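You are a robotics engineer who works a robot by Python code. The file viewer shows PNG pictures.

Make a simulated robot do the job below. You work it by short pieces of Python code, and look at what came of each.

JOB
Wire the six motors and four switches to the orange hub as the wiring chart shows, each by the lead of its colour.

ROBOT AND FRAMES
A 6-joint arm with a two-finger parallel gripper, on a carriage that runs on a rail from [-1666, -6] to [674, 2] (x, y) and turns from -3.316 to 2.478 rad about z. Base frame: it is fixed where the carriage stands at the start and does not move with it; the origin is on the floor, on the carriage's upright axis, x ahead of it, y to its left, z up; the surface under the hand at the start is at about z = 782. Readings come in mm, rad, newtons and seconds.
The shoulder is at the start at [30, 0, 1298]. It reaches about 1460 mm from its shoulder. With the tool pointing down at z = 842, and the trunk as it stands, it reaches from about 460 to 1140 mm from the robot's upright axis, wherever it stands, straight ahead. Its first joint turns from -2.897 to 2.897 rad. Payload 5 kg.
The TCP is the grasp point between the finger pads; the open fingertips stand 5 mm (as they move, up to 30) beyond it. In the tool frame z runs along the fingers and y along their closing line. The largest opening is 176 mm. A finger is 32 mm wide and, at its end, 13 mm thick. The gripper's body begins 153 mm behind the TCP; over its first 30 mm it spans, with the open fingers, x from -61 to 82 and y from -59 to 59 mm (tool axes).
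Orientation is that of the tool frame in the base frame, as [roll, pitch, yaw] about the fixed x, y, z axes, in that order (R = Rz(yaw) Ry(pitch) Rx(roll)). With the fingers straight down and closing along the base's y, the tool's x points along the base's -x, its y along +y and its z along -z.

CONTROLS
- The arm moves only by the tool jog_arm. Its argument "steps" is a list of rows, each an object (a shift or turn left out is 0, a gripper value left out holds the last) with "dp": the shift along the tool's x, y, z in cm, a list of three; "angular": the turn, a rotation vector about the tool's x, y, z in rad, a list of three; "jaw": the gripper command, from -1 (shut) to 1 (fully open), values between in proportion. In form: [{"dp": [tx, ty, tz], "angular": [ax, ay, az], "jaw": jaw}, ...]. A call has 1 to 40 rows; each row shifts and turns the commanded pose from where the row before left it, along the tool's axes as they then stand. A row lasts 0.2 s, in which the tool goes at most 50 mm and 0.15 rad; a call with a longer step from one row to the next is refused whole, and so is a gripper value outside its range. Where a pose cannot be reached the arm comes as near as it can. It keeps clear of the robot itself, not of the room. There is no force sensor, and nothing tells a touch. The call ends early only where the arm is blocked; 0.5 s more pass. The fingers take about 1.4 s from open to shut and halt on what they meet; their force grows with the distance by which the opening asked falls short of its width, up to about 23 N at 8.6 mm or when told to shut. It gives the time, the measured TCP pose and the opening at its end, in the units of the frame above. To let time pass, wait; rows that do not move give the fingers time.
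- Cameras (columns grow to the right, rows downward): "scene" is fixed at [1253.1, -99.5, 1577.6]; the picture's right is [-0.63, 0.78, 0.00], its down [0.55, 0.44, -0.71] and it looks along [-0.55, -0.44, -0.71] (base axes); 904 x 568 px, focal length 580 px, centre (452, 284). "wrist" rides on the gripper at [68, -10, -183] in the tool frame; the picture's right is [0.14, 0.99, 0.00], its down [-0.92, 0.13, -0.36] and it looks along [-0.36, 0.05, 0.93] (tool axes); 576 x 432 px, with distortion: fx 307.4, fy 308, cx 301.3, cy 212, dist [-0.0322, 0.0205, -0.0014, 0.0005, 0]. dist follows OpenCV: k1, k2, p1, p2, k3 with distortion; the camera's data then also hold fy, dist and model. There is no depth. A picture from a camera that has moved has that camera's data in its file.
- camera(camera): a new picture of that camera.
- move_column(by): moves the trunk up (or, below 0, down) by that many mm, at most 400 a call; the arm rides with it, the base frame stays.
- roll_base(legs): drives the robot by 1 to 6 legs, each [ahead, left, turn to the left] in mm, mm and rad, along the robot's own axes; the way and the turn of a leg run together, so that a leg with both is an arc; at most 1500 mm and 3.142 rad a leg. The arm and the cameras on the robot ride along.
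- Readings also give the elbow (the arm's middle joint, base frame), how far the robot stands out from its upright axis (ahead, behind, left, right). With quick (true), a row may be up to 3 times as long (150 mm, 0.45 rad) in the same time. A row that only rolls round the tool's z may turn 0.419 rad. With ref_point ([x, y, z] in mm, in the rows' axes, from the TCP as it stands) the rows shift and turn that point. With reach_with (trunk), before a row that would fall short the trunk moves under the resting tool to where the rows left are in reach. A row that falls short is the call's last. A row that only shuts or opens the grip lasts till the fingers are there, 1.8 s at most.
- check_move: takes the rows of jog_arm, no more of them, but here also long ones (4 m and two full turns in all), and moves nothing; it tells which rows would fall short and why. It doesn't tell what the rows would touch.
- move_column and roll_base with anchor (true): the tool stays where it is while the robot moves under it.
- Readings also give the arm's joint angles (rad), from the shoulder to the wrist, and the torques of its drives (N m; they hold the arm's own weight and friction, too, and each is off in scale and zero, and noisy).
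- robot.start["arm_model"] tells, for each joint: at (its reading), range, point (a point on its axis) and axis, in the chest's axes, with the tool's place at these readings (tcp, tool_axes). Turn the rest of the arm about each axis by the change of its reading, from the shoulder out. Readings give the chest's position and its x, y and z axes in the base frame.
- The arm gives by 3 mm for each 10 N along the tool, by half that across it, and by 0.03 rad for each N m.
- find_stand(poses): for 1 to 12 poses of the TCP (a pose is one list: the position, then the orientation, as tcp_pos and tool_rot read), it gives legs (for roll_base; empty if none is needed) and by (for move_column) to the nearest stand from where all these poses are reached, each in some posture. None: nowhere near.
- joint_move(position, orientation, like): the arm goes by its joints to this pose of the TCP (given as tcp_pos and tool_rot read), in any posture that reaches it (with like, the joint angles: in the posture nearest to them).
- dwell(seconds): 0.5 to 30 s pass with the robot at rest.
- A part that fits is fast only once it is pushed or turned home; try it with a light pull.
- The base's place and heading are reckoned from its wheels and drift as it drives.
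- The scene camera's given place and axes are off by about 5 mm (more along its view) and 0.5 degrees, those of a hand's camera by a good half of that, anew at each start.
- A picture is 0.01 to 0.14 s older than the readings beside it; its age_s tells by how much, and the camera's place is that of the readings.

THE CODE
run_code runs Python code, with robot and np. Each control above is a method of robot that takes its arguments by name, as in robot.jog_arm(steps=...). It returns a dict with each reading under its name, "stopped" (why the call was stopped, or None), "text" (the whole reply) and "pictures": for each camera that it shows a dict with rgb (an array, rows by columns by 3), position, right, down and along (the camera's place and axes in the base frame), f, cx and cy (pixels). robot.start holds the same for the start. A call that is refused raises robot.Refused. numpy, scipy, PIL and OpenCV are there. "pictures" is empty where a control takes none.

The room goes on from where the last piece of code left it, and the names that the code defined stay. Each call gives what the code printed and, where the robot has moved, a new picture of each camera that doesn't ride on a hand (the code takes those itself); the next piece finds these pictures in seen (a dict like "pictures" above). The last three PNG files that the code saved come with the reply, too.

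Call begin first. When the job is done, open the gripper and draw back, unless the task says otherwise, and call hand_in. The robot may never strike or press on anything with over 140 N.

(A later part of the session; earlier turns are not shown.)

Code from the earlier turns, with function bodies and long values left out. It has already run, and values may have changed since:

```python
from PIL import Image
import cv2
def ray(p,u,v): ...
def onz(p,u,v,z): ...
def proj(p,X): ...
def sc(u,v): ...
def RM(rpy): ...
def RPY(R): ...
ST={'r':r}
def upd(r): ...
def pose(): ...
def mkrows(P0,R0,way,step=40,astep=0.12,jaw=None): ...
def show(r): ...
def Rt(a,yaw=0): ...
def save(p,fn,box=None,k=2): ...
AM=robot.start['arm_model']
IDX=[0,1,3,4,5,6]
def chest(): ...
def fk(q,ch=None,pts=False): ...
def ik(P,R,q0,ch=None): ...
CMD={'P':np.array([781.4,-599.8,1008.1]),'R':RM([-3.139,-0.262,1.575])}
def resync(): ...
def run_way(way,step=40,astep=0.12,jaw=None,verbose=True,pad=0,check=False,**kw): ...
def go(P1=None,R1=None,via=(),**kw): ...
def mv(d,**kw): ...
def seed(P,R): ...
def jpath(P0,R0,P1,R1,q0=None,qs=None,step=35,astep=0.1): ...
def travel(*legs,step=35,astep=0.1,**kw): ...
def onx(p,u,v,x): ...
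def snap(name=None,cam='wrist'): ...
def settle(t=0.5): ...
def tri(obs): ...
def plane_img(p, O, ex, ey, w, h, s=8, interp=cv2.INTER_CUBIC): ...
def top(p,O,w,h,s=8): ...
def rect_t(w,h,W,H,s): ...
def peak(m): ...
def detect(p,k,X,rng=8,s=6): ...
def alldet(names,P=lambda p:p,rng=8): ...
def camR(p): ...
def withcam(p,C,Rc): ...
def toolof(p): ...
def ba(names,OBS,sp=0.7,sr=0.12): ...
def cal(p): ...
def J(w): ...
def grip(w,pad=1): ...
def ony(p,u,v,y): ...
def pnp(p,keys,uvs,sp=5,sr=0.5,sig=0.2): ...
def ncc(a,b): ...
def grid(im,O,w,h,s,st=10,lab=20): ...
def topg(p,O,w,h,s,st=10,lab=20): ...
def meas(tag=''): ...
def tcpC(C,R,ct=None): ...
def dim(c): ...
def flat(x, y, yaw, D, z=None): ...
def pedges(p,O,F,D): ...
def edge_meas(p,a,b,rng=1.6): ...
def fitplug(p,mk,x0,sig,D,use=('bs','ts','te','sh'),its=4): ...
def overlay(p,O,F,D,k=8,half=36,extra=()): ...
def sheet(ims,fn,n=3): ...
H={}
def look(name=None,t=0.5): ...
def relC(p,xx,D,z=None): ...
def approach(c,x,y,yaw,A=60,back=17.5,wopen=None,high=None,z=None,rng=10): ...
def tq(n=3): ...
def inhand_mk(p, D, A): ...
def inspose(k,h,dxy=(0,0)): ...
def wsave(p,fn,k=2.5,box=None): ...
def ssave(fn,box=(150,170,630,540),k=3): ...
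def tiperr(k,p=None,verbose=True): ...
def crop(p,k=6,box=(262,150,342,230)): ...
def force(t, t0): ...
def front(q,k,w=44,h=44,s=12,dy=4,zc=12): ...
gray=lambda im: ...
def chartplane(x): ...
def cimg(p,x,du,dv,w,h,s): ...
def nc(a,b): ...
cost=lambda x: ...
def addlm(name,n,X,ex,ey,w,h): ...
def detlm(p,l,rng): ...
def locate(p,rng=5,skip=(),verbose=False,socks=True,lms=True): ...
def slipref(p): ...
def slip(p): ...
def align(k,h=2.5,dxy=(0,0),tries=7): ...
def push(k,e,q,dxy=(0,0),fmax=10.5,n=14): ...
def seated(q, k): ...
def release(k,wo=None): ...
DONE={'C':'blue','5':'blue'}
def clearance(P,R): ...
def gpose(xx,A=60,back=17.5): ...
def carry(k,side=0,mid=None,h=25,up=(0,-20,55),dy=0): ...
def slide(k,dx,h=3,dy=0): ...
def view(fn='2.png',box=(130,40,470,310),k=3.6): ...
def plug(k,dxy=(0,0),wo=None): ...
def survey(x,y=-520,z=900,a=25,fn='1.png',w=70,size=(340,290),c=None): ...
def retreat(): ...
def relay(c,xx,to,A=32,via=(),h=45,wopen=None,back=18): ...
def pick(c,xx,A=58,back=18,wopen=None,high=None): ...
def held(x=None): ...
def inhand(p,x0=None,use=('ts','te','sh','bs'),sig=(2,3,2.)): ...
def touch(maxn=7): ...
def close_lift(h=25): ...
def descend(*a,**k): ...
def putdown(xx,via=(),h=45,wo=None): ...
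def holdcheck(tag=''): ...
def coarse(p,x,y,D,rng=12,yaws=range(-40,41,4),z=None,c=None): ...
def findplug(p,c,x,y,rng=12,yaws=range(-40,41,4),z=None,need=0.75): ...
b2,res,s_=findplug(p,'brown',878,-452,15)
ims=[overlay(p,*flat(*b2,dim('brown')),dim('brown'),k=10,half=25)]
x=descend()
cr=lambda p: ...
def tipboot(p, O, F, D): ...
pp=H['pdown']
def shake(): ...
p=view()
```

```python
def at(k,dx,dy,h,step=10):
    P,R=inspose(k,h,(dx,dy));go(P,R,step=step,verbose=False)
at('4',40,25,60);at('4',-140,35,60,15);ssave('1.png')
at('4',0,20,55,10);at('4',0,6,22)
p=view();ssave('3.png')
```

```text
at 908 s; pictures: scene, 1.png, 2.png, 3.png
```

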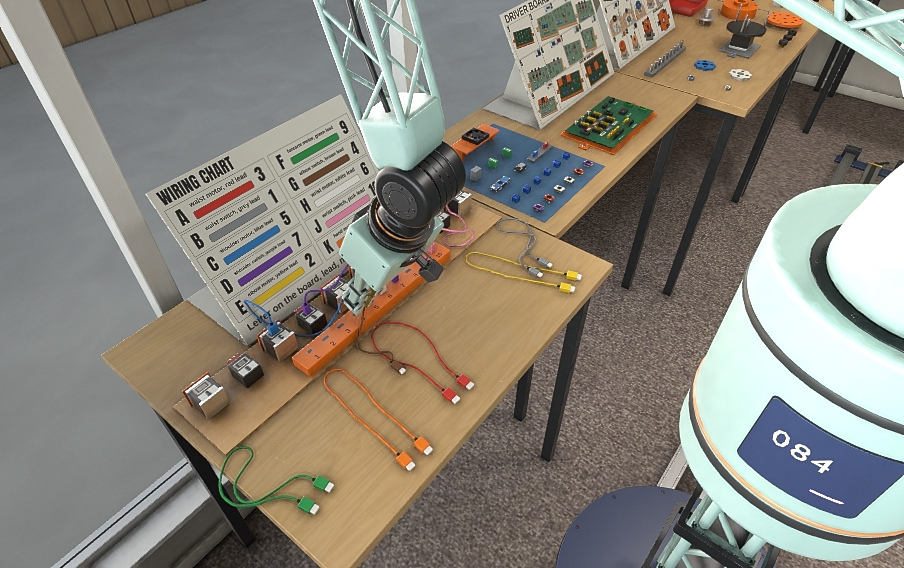

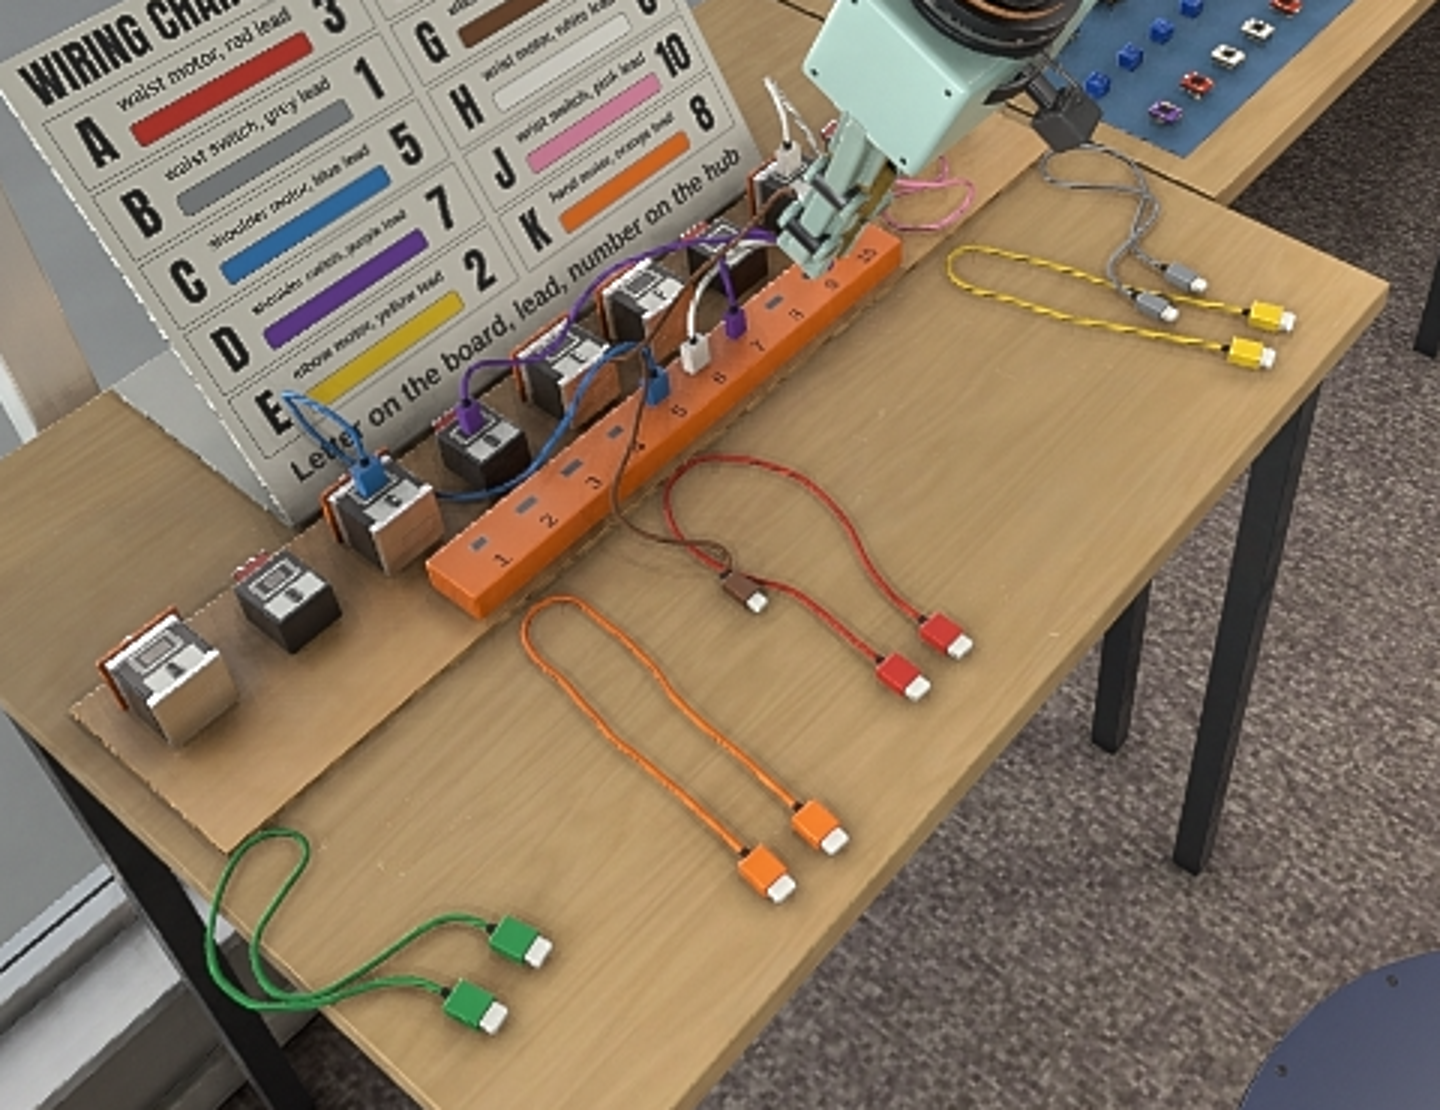

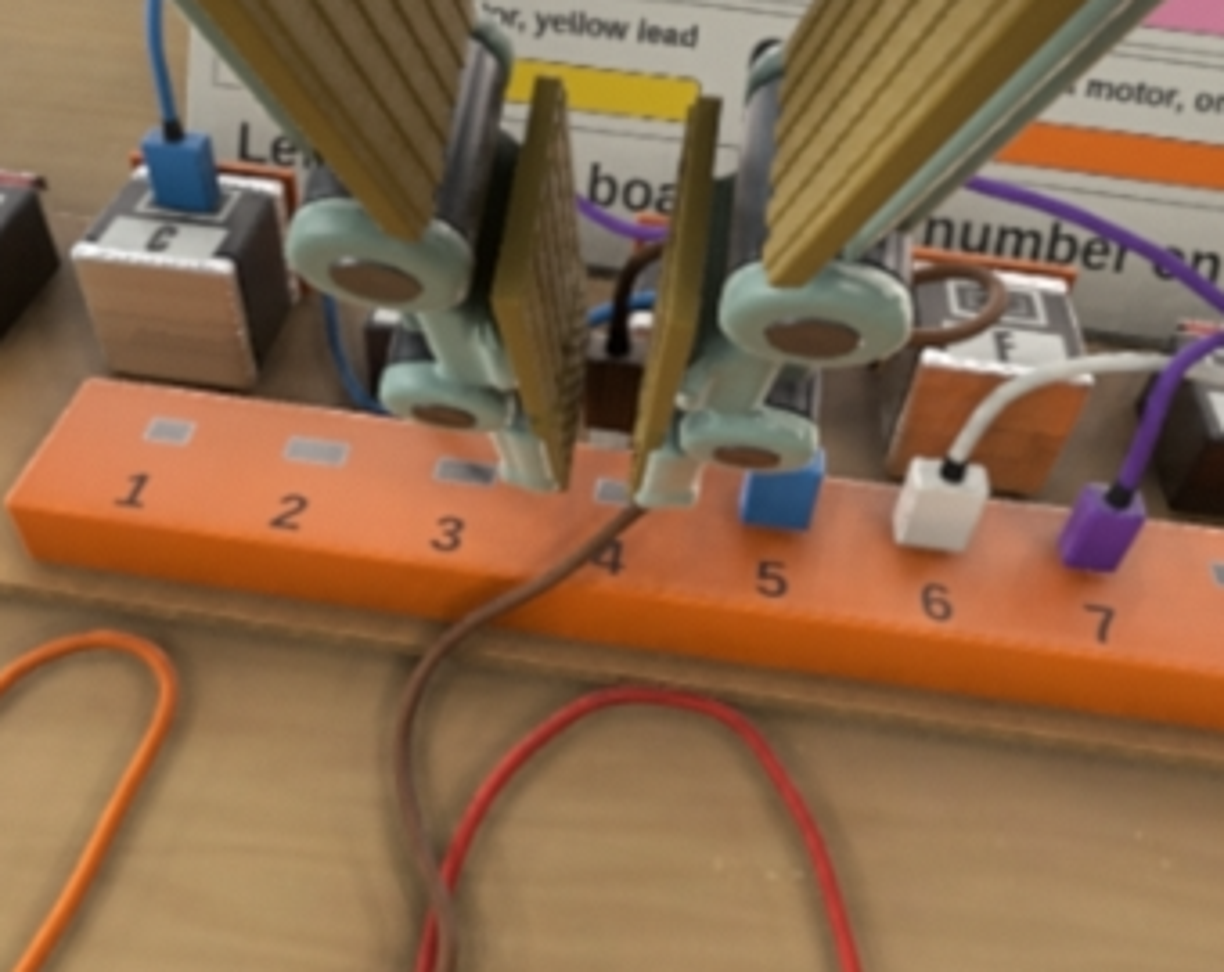

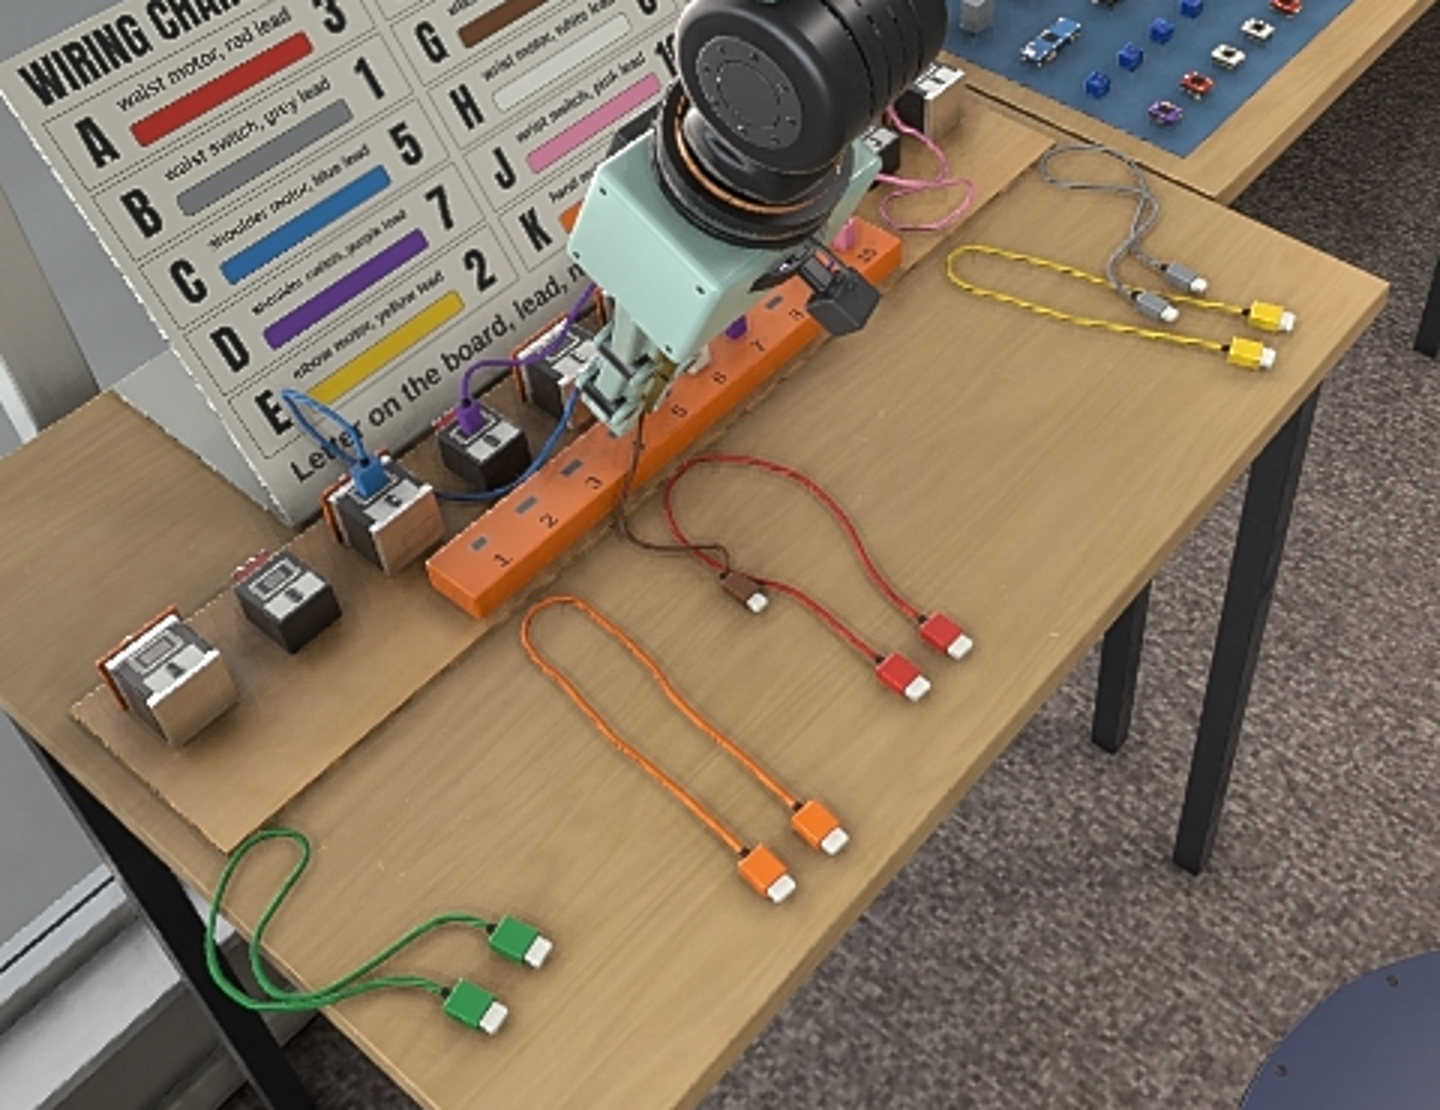

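```python
at('4',0,0,4,6)
e,q=align('4')
wsave(q,'2.png',k=6,box=(210,90,400,250))
```

```text
aligned after 1 [ 0.23 -0.31  2.97] rot [ 0.16 -0.21  0.18] n 18 rms 0.07
at 912 s; pictures: scene, 2.png
```

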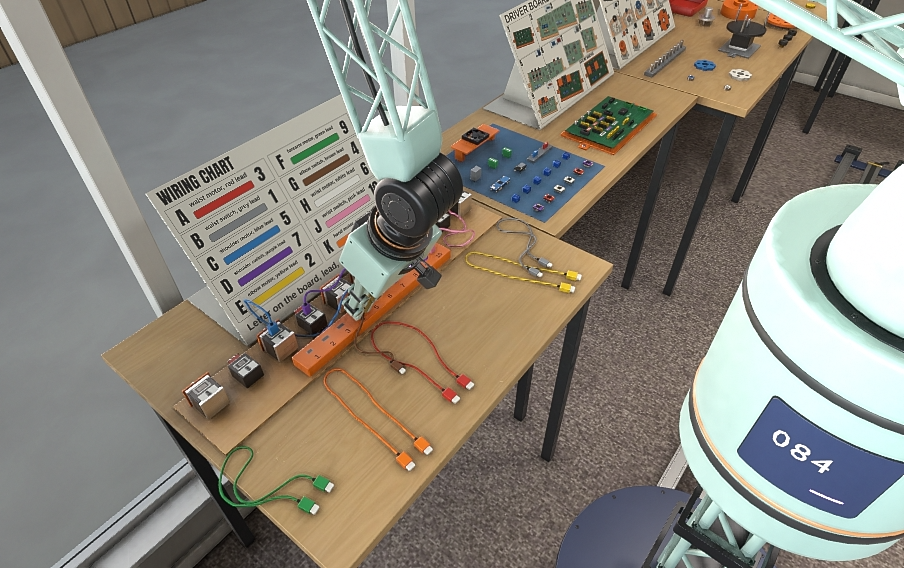

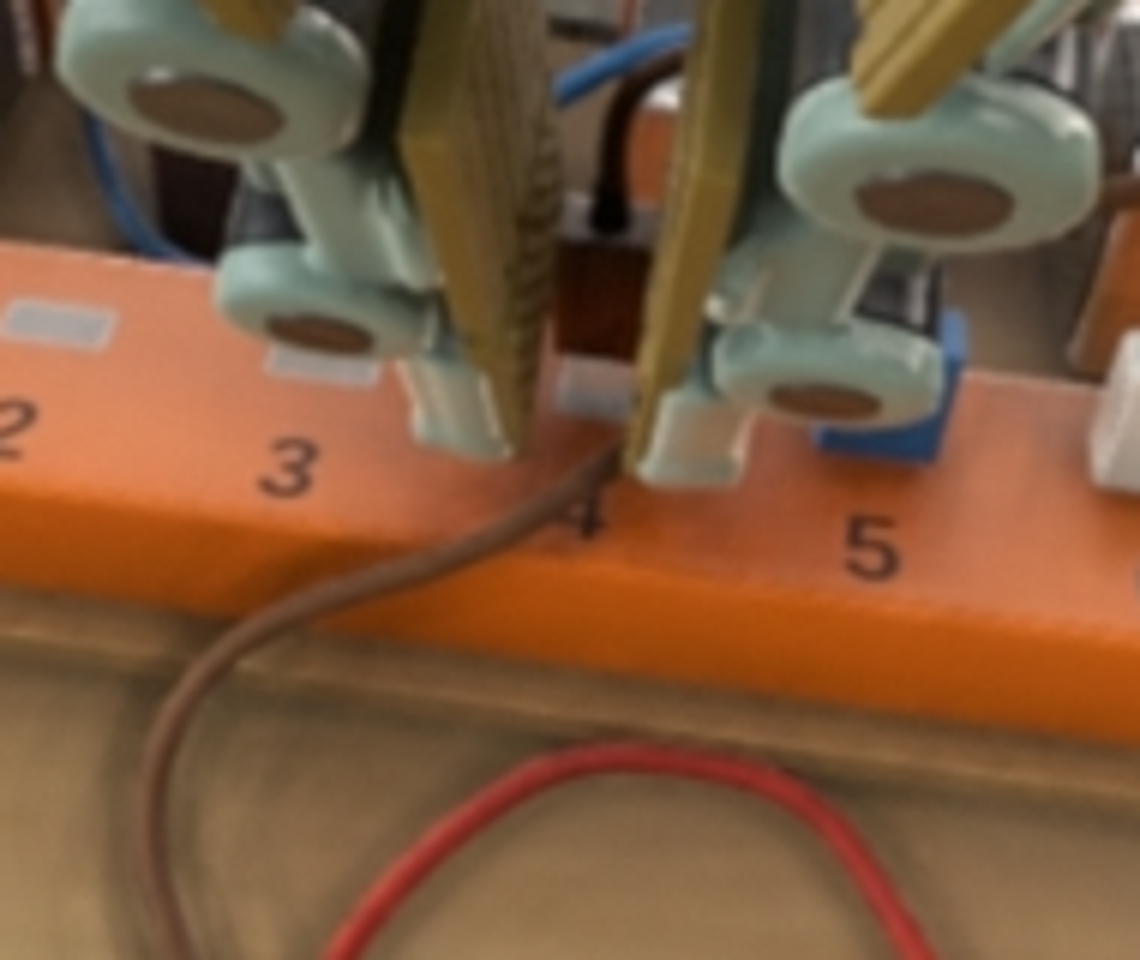

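```python
st=plug('4',wo=19)
```

```text
aligned after 0 [ 0.24 -0.3   2.95] rot [ 0.16 -0.21  0.18] n 18 rms 0.07
  cmd 1.5 tip [ 0.26 -0.18  1.45] slip -0.0 (0.99) depth 1.4 F [-0.2  0.   0.5] n 17
  cmd -0.0 tip [ 0.25 -0.22 -0.35] slip -0.0 (0.97) depth -0.4 F [-0.9 -0.4  0.2] n 18
  cmd -1.5 tip [ 0.27 -0.26 -1.61] slip 0.2 (0.93) depth -1.4 F [-1.  -1.4  1.1] n 20
  cmd -3.0 tip [ 0.26 -0.27 -2.15] slip 0.1 (0.95) depth -2.0 F [-0.8 -2.1  1.1] n 19
  cmd -4.5 tip [ 0.24 -0.3  -2.94] slip 0.1 (0.95) depth -2.8 F [ 0.  -2.5  2.9] n 18
  cmd -6.0 tip [ 0.23 -0.29 -3.33] slip 0.1 (0.94) depth -3.2 F [-0.6 -0.9  5.1] n 18
  cmd -7.5 tip [ 0.13 -0.31 -4.  ] slip 0.1 (0.93) depth -3.9 F [ 1.4 -4.7  0.8] n 17
  cmd -9.0 tip [ 0.15 -0.29 -6.13] slip 0.4 (0.86) depth -5.7 F [-1.2 -1.6  3.9] n 20
  cmd -10.5 tip [ 0.18 -0.31 -7.32] slip 0.1 (0.93) depth -7.2 F [-0.6 -2.3  3. ] n 16
  cmd -12.0 tip [ 0.19 -0.34 -7.59] slip 0.3 (0.88) depth -7.3 F [-1.5 -1.4  6.8] n 19
  cmd -13.5 tip [ 0.21 -0.3  -7.97] slip 0.1 (0.95) depth -7.9 F [-1.7 -0.9  9.9] n 16
  cmd -15.0 tip [ 0.21 -0.33 -8.22] slip 0.2 (0.90) depth -8.0 F [-2.  -1.7 11.5] n 19
  -> home
  released; seat [0.02, 3, 0.17, 12]
  seat [0.61, 3, 0.17, 9]
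at 936 s; pictures: scene, 1.png
```

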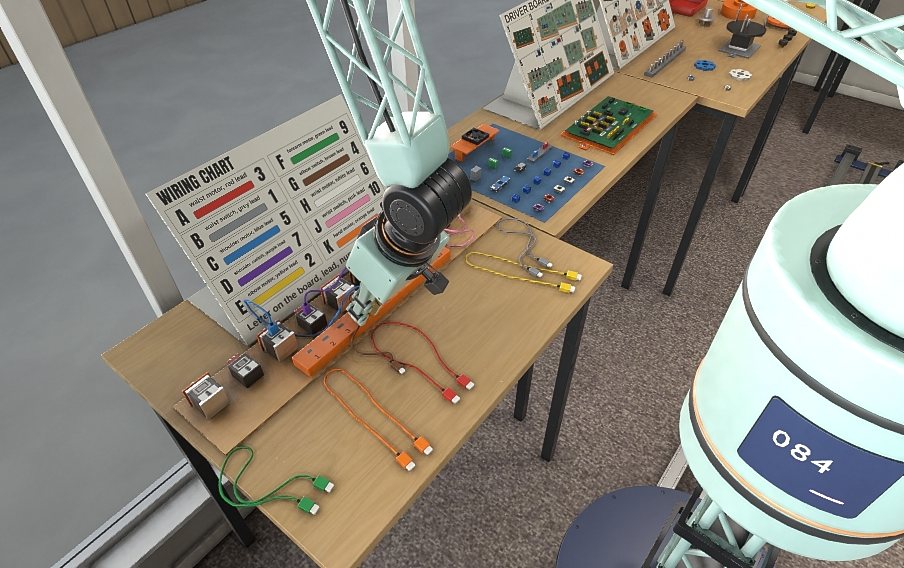

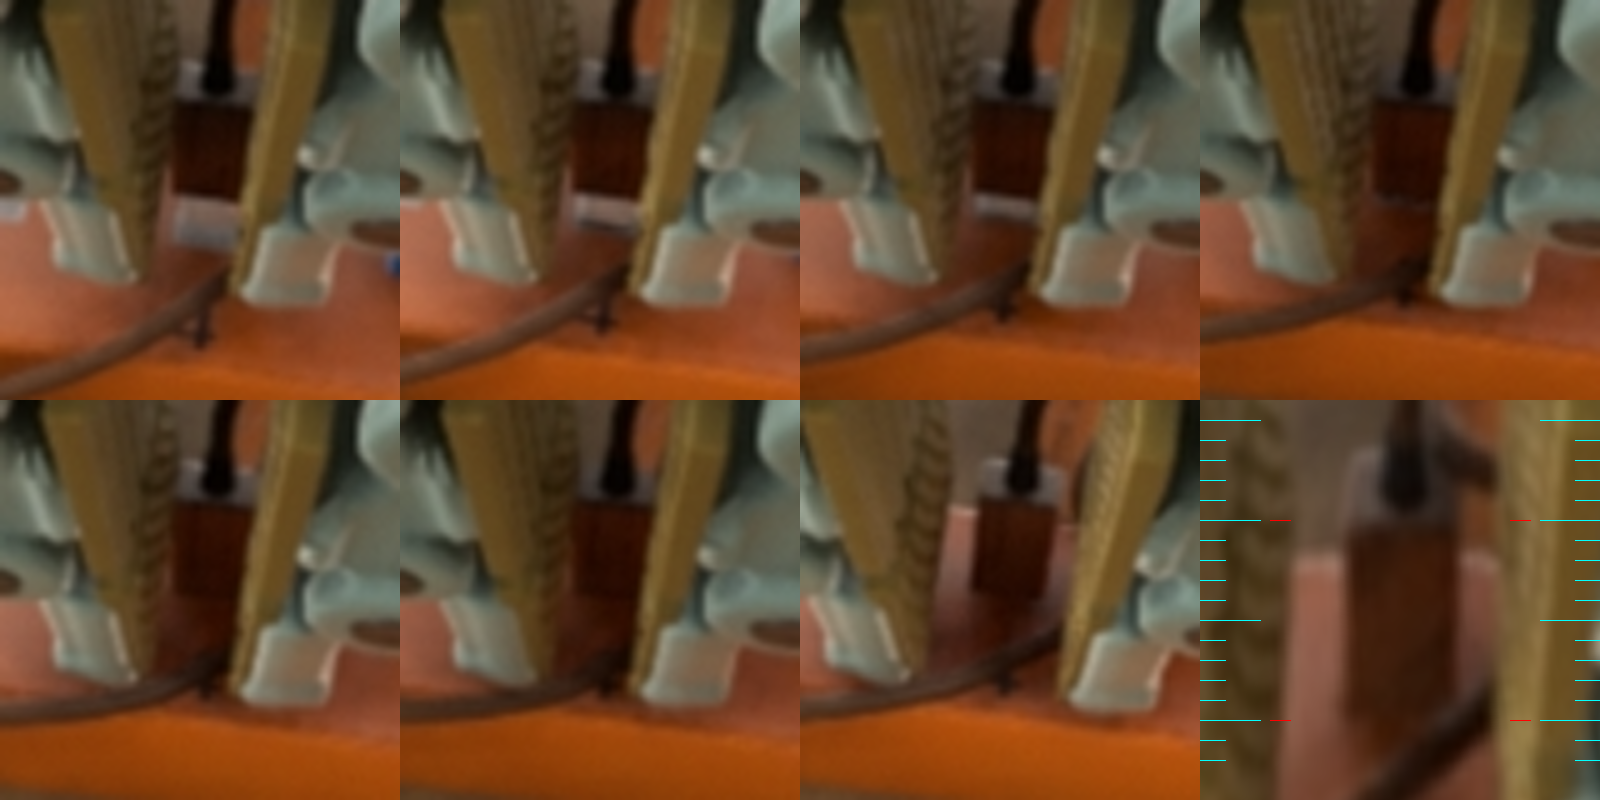

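```python
retreat()
p=survey(820,y=-600,z=920,a=20,w=176,c=[800,-620,789],size=(340,330),fn='2.png')
b1,res,s_=findplug(p,'brown',848,-553,15,range(-50,41,4));print(b1,s_,tipboot(p,*flat(*b1,dim('brown')),dim('brown')))
```

```text
[ 843.43 -548.31  -12.46] 1.103082 (array([-0.21,  2.46]), np.float64(5.7641055712844995))
at 941 s; pictures: scene, 2.png
```

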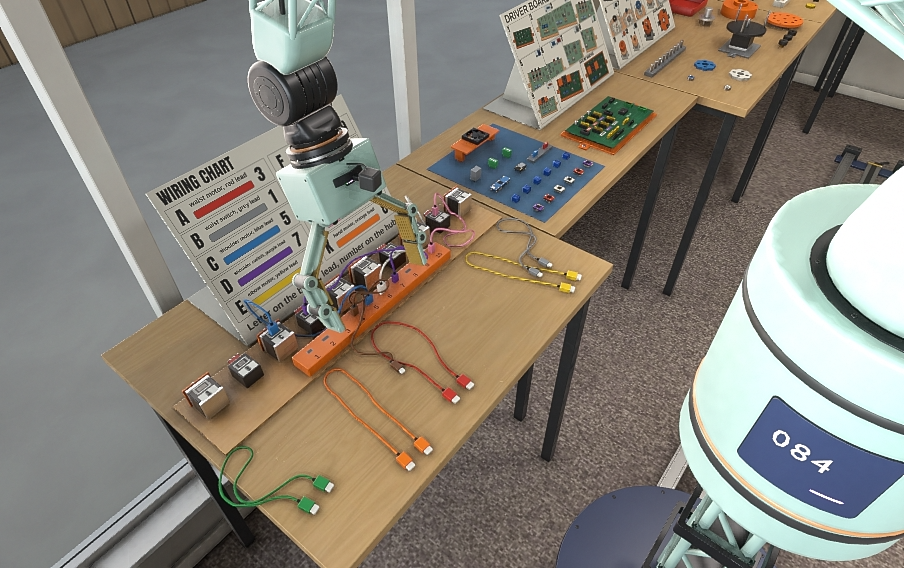

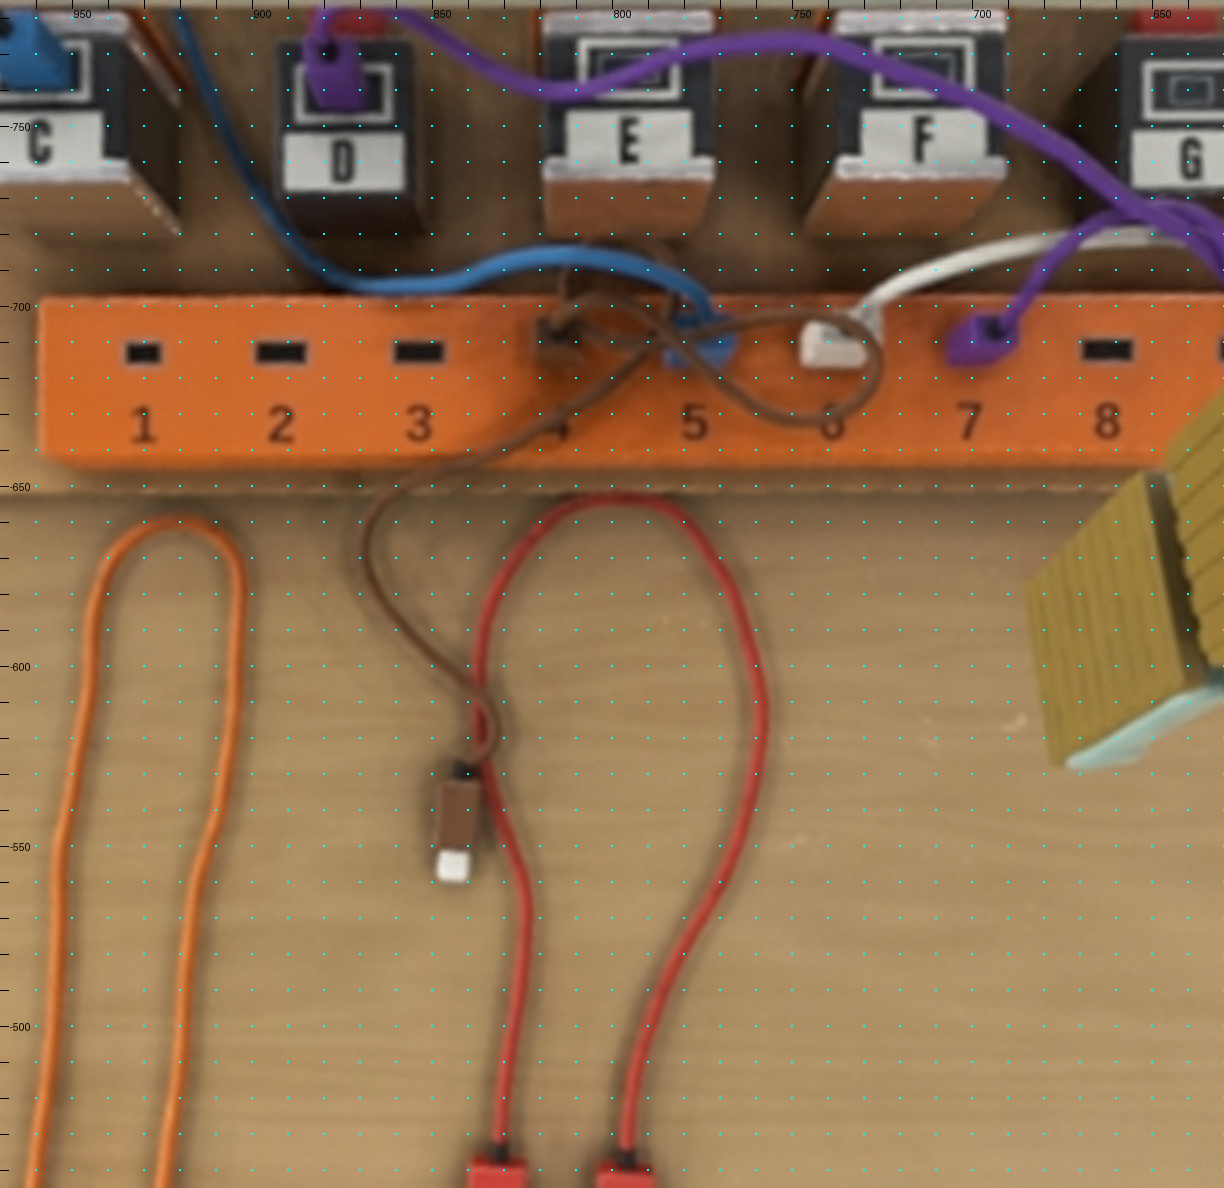

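```python
def refine(p,xx,D,z=None):
    # place by the edges, heading and side by tip and boot
    xx,res=fitplug(p,lambda x:flat(*x,D,z),xx,np.array([3,3,5]),D)
    if H.get('c') in('brown',):
        for i in range(2):
            O,F=flat(*xx,D,z);(vt,vb),dy=tipboot(p,O,F,D)
            if abs(dy)<12: xx=np.r_[(O+F[:,0]*(vt+(vb-vt)*4.2/26.5))[:2],xx[2]+dy]
    return xx
def descend(press=0.3,hover=None):
    D,tgt,z=H['D'],H['tgt'],H['z']
    P,R=tgt(H['xx'],12+(hover or 0));go(P-H['off'],R,step=12,verbose=False)
    for it,h in enumerate([3.5,-press] if hover is None else [hover+2.5,hover]):
        p=look();xx=refine(p,H['xx'],D,z);H['xx']=xx
        d,ye=relC(p,xx,D,z);print('  plug',xx,'C rel',d,'yaw err %.1f'%ye)
        if it==0: H['tfree']=tq(3)
        off=p['TP']-CMD['P'];off[2]=.5*(off[2]+H['off'][2]);H['off']=off
        P,R=tgt(xx,h);go(P-off,R,step=6,verbose=False)
    if hover is None: touch()
    p=look();xx=refine(p,H['xx'],D,z);H['xx']=xx
    x,res,im=inhand(p)
    print('  down: plug',xx,'C rel',*relC(p,xx,D,z),'in hand',x)
    H['ims'].append(im);H['pdown']=p;H['xd']=x
    return x
b1[2]=-7
approach('brown',*b1,A=18,back=19,high=50,wopen=21)
x=descend(hover=4.7);sheet(H['ims'],'1.png',2)
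print('w',grip(0,2))
mv([10,8,6],step=5,verbose=False);print(ST['r']['width'])
mv([26,70,0],step=10,verbose=False);print(ST['r']['width']);ssave('2.png')
mv([0,0,-6],step=4,verbose=False);grip(24,2);mv([0,0,35],step=10,verbose=False);grip(110)
p=look();Image.fromarray(topg(p,[860,-520,789],200,260,4,10,50)).save('3.png')
```

```text
plug [ 843.95 -548.77   -9.77] score 1.27 res [0.01, -0.02, 0.3, -0.09, 0.65, -0.07, 0.06, 0.12] relC (array([  2.77, -19.13,  33.75]), np.float64(2.9259609270140623))
  plug [ 844.51 -548.09   -7.4 ] C rel [ -1.41 -18.48  15.43] yaw err -2.1
  plug [ 844.34 -548.45   -4.94] C rel [ -0.33 -18.59   7.48] yaw err -2.4
  down: plug [ 843.56 -548.85   -4.57] C rel [  0.04 -18.5    4.61] -0.09258010503962556 in hand [-0.28 18.29 -1.08]
w 12.1
12.1
12.1
at 957 s; pictures: scene, 1.png, 2.png, 3.png
```

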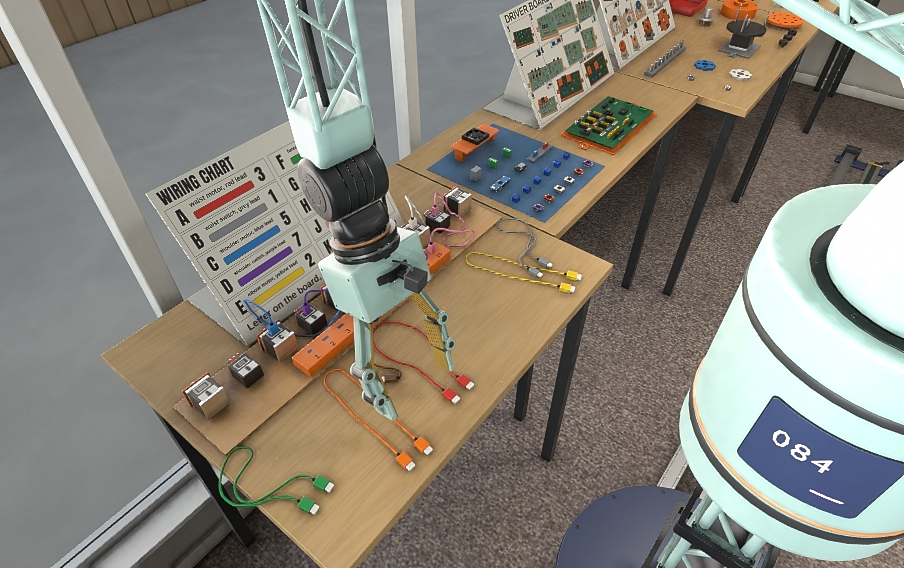

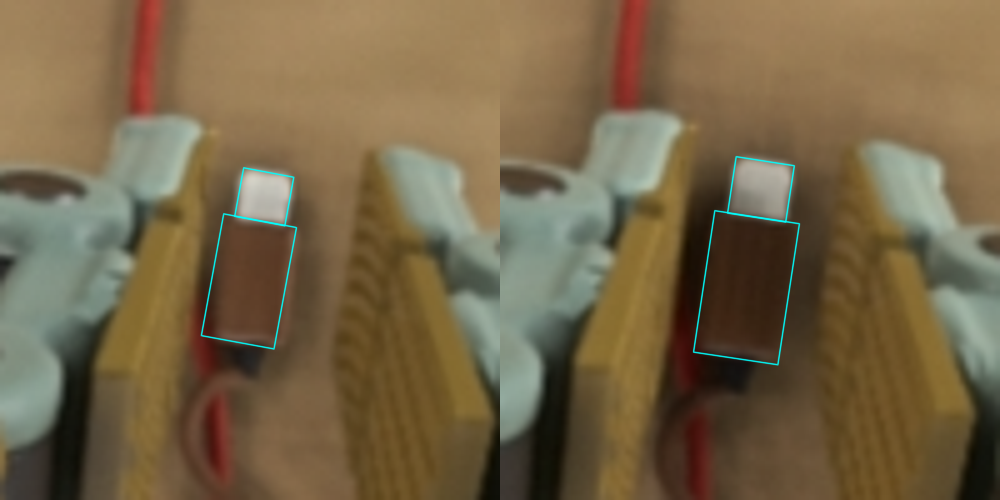

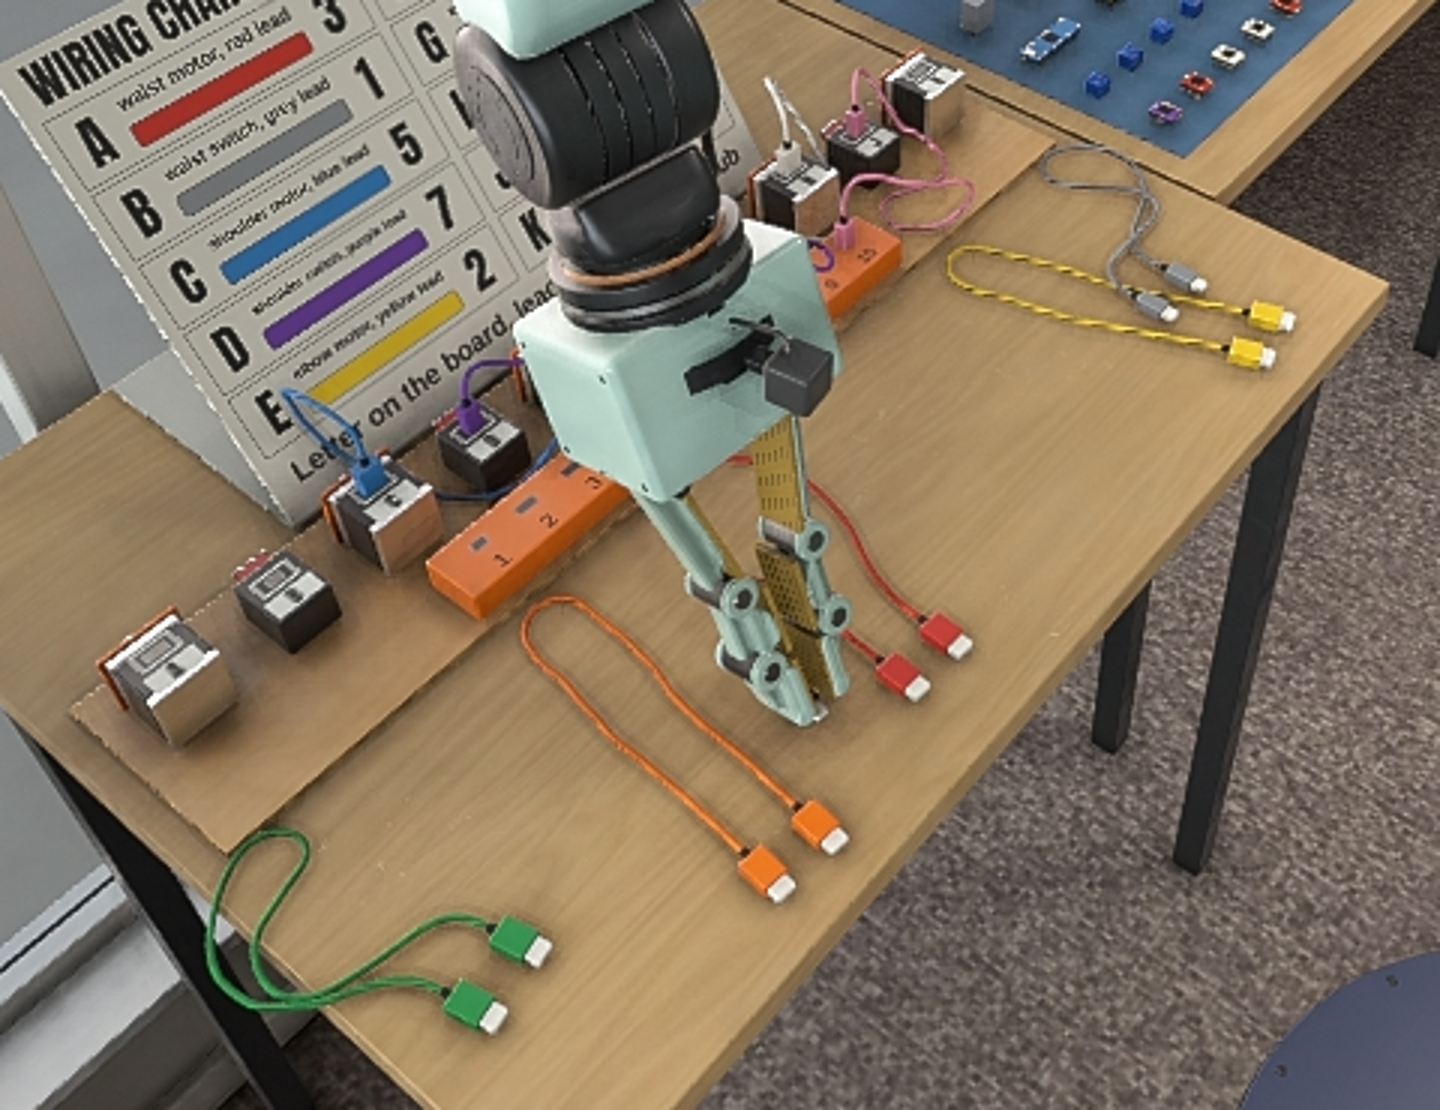

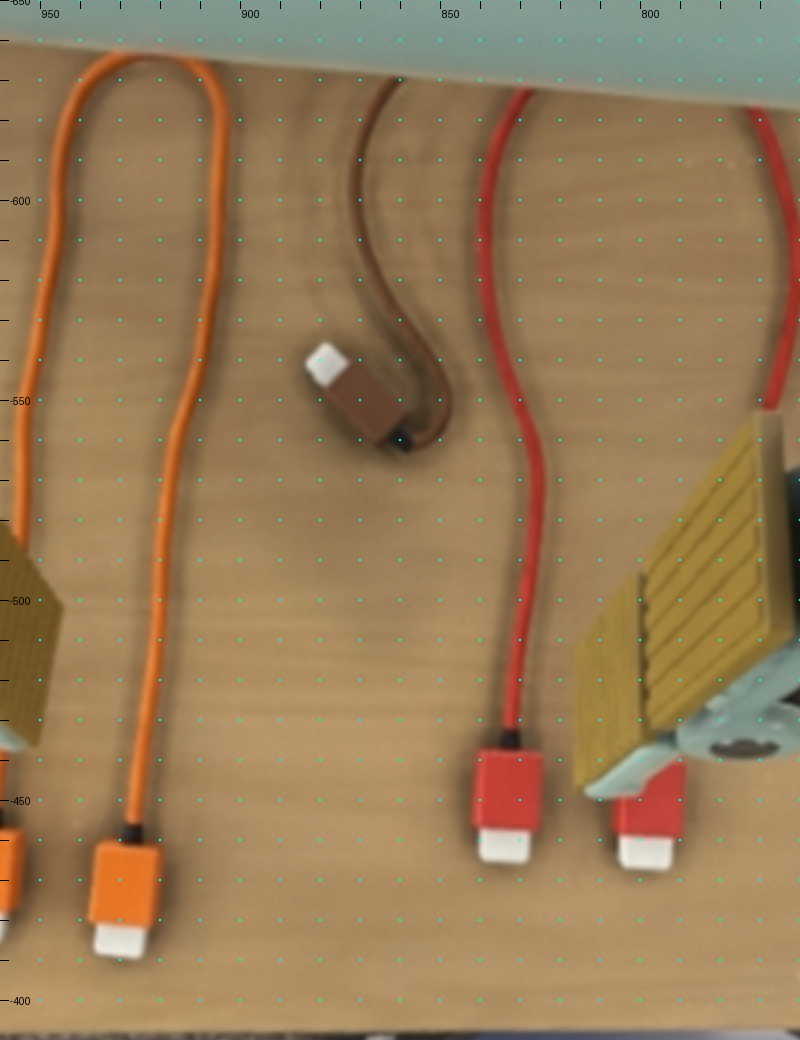

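```python
def bestq(P,R,near=None):
    q1=np.arctan2(-(P[1]-0),P[0]-686);sol=[]
    for q6 in(-.9,.8):
        for q5 in(-1.2,0,1.2):
            for q7 in(-2,0,2):
                q,ok=ik(P,R,[q1,1.0,0,2.1,q5,q6,q7])
                for i in(4,6): q[i]=(q[i]+np.pi)%(2*np.pi)-np.pi
                if np.linalg.norm(fk(q)[0]-P)<0.5 and all(AM['range'][i][0]+.03<=q[i]<=AM['range'][i][1]-.02 for i in IDX) and not any(np.abs(q-s).max()<.05 for s in sol): sol.append(q)
    return sorted(sol,key=lambda q:abs(q[4])+.2*abs(q[6]))
H['c']='brown'
b1,res,s_=findplug(p,'brown',875,-556,8,range(-160,-110,4));b1=refine(p,b1,dim('brown'));print(b1,s_)
for xx,A in[(b1,25),(b1,60),([880,-535,-95],25),([880,-535,-95],60),([880,-535,-110],60)]:
    print(xx,A,bestq(*gpose(xx,A,17)),clearance(*gpose(xx,A,17)))
print(ST['r']['joint angles'])
```

```text
[ 875.59 -556.24 -135.5 ] 1.1849989
[ 875.59 -556.24 -135.5 ] 25 [array([ 1.38,  1.22,  0.  ,  2.39, -0.32, -0.86,  2.8 ]), array([ 1.38,  1.22,  0.  ,  2.39,  2.82,  0.86, -0.34])] {'hub': 73, 'dev': 136, 'plug': 95, 'chart': 208}
[ 875.59 -556.24 -135.5 ] 60 [array([ 1.67,  1.58,  0.  ,  2.4 , -0.74, -1.64,  2.53]), array([ 1.67,  1.58,  0.  ,  2.4 ,  2.4 ,  1.64, -0.61])] {'hub': 96, 'dev': 159, 'plug': 118, 'chart': 223}
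[880, -535, -95] 25 [array([ 1.49,  1.18,  0.  ,  2.25, -0.91, -0.56,  2.57]), array([ 1.49,  1.18,  0.  ,  2.25,  2.24,  0.56, -0.57])] {'hub': 76, 'dev': 141, 'plug': 102, 'chart': 207}
[880, -535, -95] 60 [array([ 1.8 ,  1.41,  0.  ,  2.09,  1.63,  1.03, -0.42]), array([ 1.8 ,  1.41,  0.  ,  2.09, -1.51, -1.03,  2.72])] {'hub': 77, 'dev': 144, 'plug': 103, 'chart': 198}
[880, -535, -110] 60 [array([ 1.81,  1.46,  0.  ,  2.23, -1.2 , -1.18,  2.54]), array([ 1.81,  1.46,  0.  ,  2.23,  1.94,  1.18, -0.6 ])] {'hub': 92, 'dev': 156, 'plug': 114, 'chart': 213}
[1.258, 1.084, 0.0, 2.11, 0.476, 0.272, -0.099]
at 957 s; pictures: none, as the robot has not moved
```

```python
import inspect
print(DONE,b1,CMD)
view('1.png'); ssave('2.png')
```

```text
ray (p, u, v)
onz (p, u, v, z)
proj (p, X)
sc (u, v)
RM (rpy)
RPY (R)
upd (r)
pose ()
mkrows (P0, R0, way, step=40, astep=0.12, jaw=None)
show (r)
Rt (a, yaw=0)
go (P1=None, R1=None, via=(), **kw)
snap (name=None, cam='wrist')
save (p, fn, box=None, k=2)
least_squares (fun, x0, jac='2-point', bounds=(-inf, inf), method='trf', ftol=1e-08, xtol=1e-08, gtol=1e-08, x_scale=None, loss='linear', f_scale=1.0, diff_step=None, tr_solver=None, tr_options=None, jac_sparsity=None, max_nfev=None, verbose=0, args=(), kwargs=None, callback=None, workers=None)
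chest ()
fk (q, ch=None, pts=False)
ik (P, R, q0, ch=None)
resync ()
run_way (way, step=40, astep=0.12, jaw=None, verbose=True, pad=0, check=False, **kw)
mv (d, **kw)
seed (P, R)
jpath (P0, R0, P1, R1, q0=None, qs=None, step=35, astep=0.1)
onx (p, u, v, x)
settle (t=0.5)
tri (obs)
plane_img (p, O, ex, ey, w, h, s=8, interp=2)
top (p, O, w, h, s=8)
rect_t (w, h, W, H, s)
peak (m)
detect (p, k, X, rng=8, s=6)
alldet (names, P=<function <lambda> at 0x7f4019de1580>, rng=8)
camR (p)
withcam (p, C, Rc)
toolof (p)
ba (names, OBS, sp=0.7, sr=0.12)
cal (p)
J (w)
grip (w, pad=1)
ony (p, u, v, y)
pnp (p, keys, uvs, sp=5, sr=0.5, sig=0.2)
ncc (a, b)
grid (im, O, w, h, s, st=10, lab=20)
topg (p, O, w, h, s, st=10, lab=20)
locate (p, rng=5, skip=(), verbose=False, socks=True, lms=True)
meas (tag='')
tcpC (C, R, ct=None)
map_coordinates (input, coordinates, output=None, order=3, mode='constant', cval=0.0, prefilter=True)
dim (c)
flat (x, y, yaw, D, z=None)
pedges (p, O, F, D)
edge_meas (p, a, b, rng=1.6)
fitplug (p, mk, x0, sig, D, use=('bs', 'ts', 'te', 'sh'), its=4)
overlay (p, O, F, D, k=8, half=36, extra=())
coarse (p, x, y, D, rng=12, yaws=range(-40, 41, 4), z=None, c=None)
findplug (p, c, x, y, rng=12, yaws=range(-40, 41, 4), z=None, need=0.75)
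sheet (ims, fn, n=3)
look (name=None, t=0.5)
relC (p, xx, D, z=None)
approach (c, x, y, yaw, A=60, back=17.5, wopen=None, high=None, z=None, rng=10)
descend (press=0.3, hover=None)
tq (n=3)
inhand_mk (p, D, A)
inhand (p, x0=None, use=('ts', 'te', 'sh', 'bs'), sig=(2, 3, 2.0))
held (x=None)
inspose (k, h, dxy=(0, 0))
wsave (p, fn, k=2.5, box=None)
ssave (fn, box=(150, 170, 630, 540), k=3)
tiperr (k, p=None, verbose=True)
crop (p, k=6, box=(262, 150, 342, 230))
force (t, t0)
front (q, k, w=44, h=44, s=12, dy=4, zc=12)
minimize (fun, x0, args=(), method=None, jac=None, hess=None, hessp=None, bounds=None, constraints=(), tol=None, callback=None, options=None)
gray (im)
chartplane (x)
cimg (p, x, du, dv, w, h, s)
nc (a, b)
cost (x)
addlm (name, n, X, ex, ey, w, h)
detlm (p, l, rng)
touch (maxn=7)
close_lift (h=25)
slipref (p)
slip (p)
align (k, h=2.5, dxy=(0, 0), tries=7)
push (k, e, q, dxy=(0, 0), fmax=10.5, n=14)
seated (q, k)
release (k, wo=None)
retreat ()
clearance (P, R)
gpose (xx, A=60, back=17.5)
carry (k, side=0, mid=None, h=25, up=(0, -20, 55), dy=0)
slide (k, dx, h=3, dy=0)
view (fn='2.png', box=(130, 40, 470, 310), k=3.6)
plug (k, dxy=(0, 0), wo=None)
survey (x, y=-520, z=900, a=25, fn='1.png', w=70, size=(340, 290), c=None)
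putdown (xx, via=(), h=45, wo=None)
relay (c, xx, to, A=32, via=(), h=45, wopen=None, back=18)
pick (c, xx, A=58, back=18, wopen=None, high=None)
mk (x)
_descend (press=0.3)
_approach (c, x, y, yaw, A=60, back=17.5, wopen=None, high=None, z=None, rng=10)
holdcheck (tag='')
cr (p)
tipboot (p, O, F, D)
shake ()
at (k, dx, dy, h, step=10)
refine (p, xx, D, z=None)
bestq (P, R, near=None)
{'C': 'blue', '5': 'blue', 'H': 'white', '6': 'white', 'J': 'pink', '10': 'pink', '7': 'purple', 'D': 'purple', '4': 'brown'} [ 875.59 -556.24 -135.5 ] {'P': array([ 876.92, -482.63,  850.45]), 'R': array([[ 0.08,  1.  ,  0.03],
       [ 0.95, -0.09,  0.31],
       [ 0.31,  0.  , -0.95]])}
at 958 s; pictures: scene, 1.png, 2.png
```

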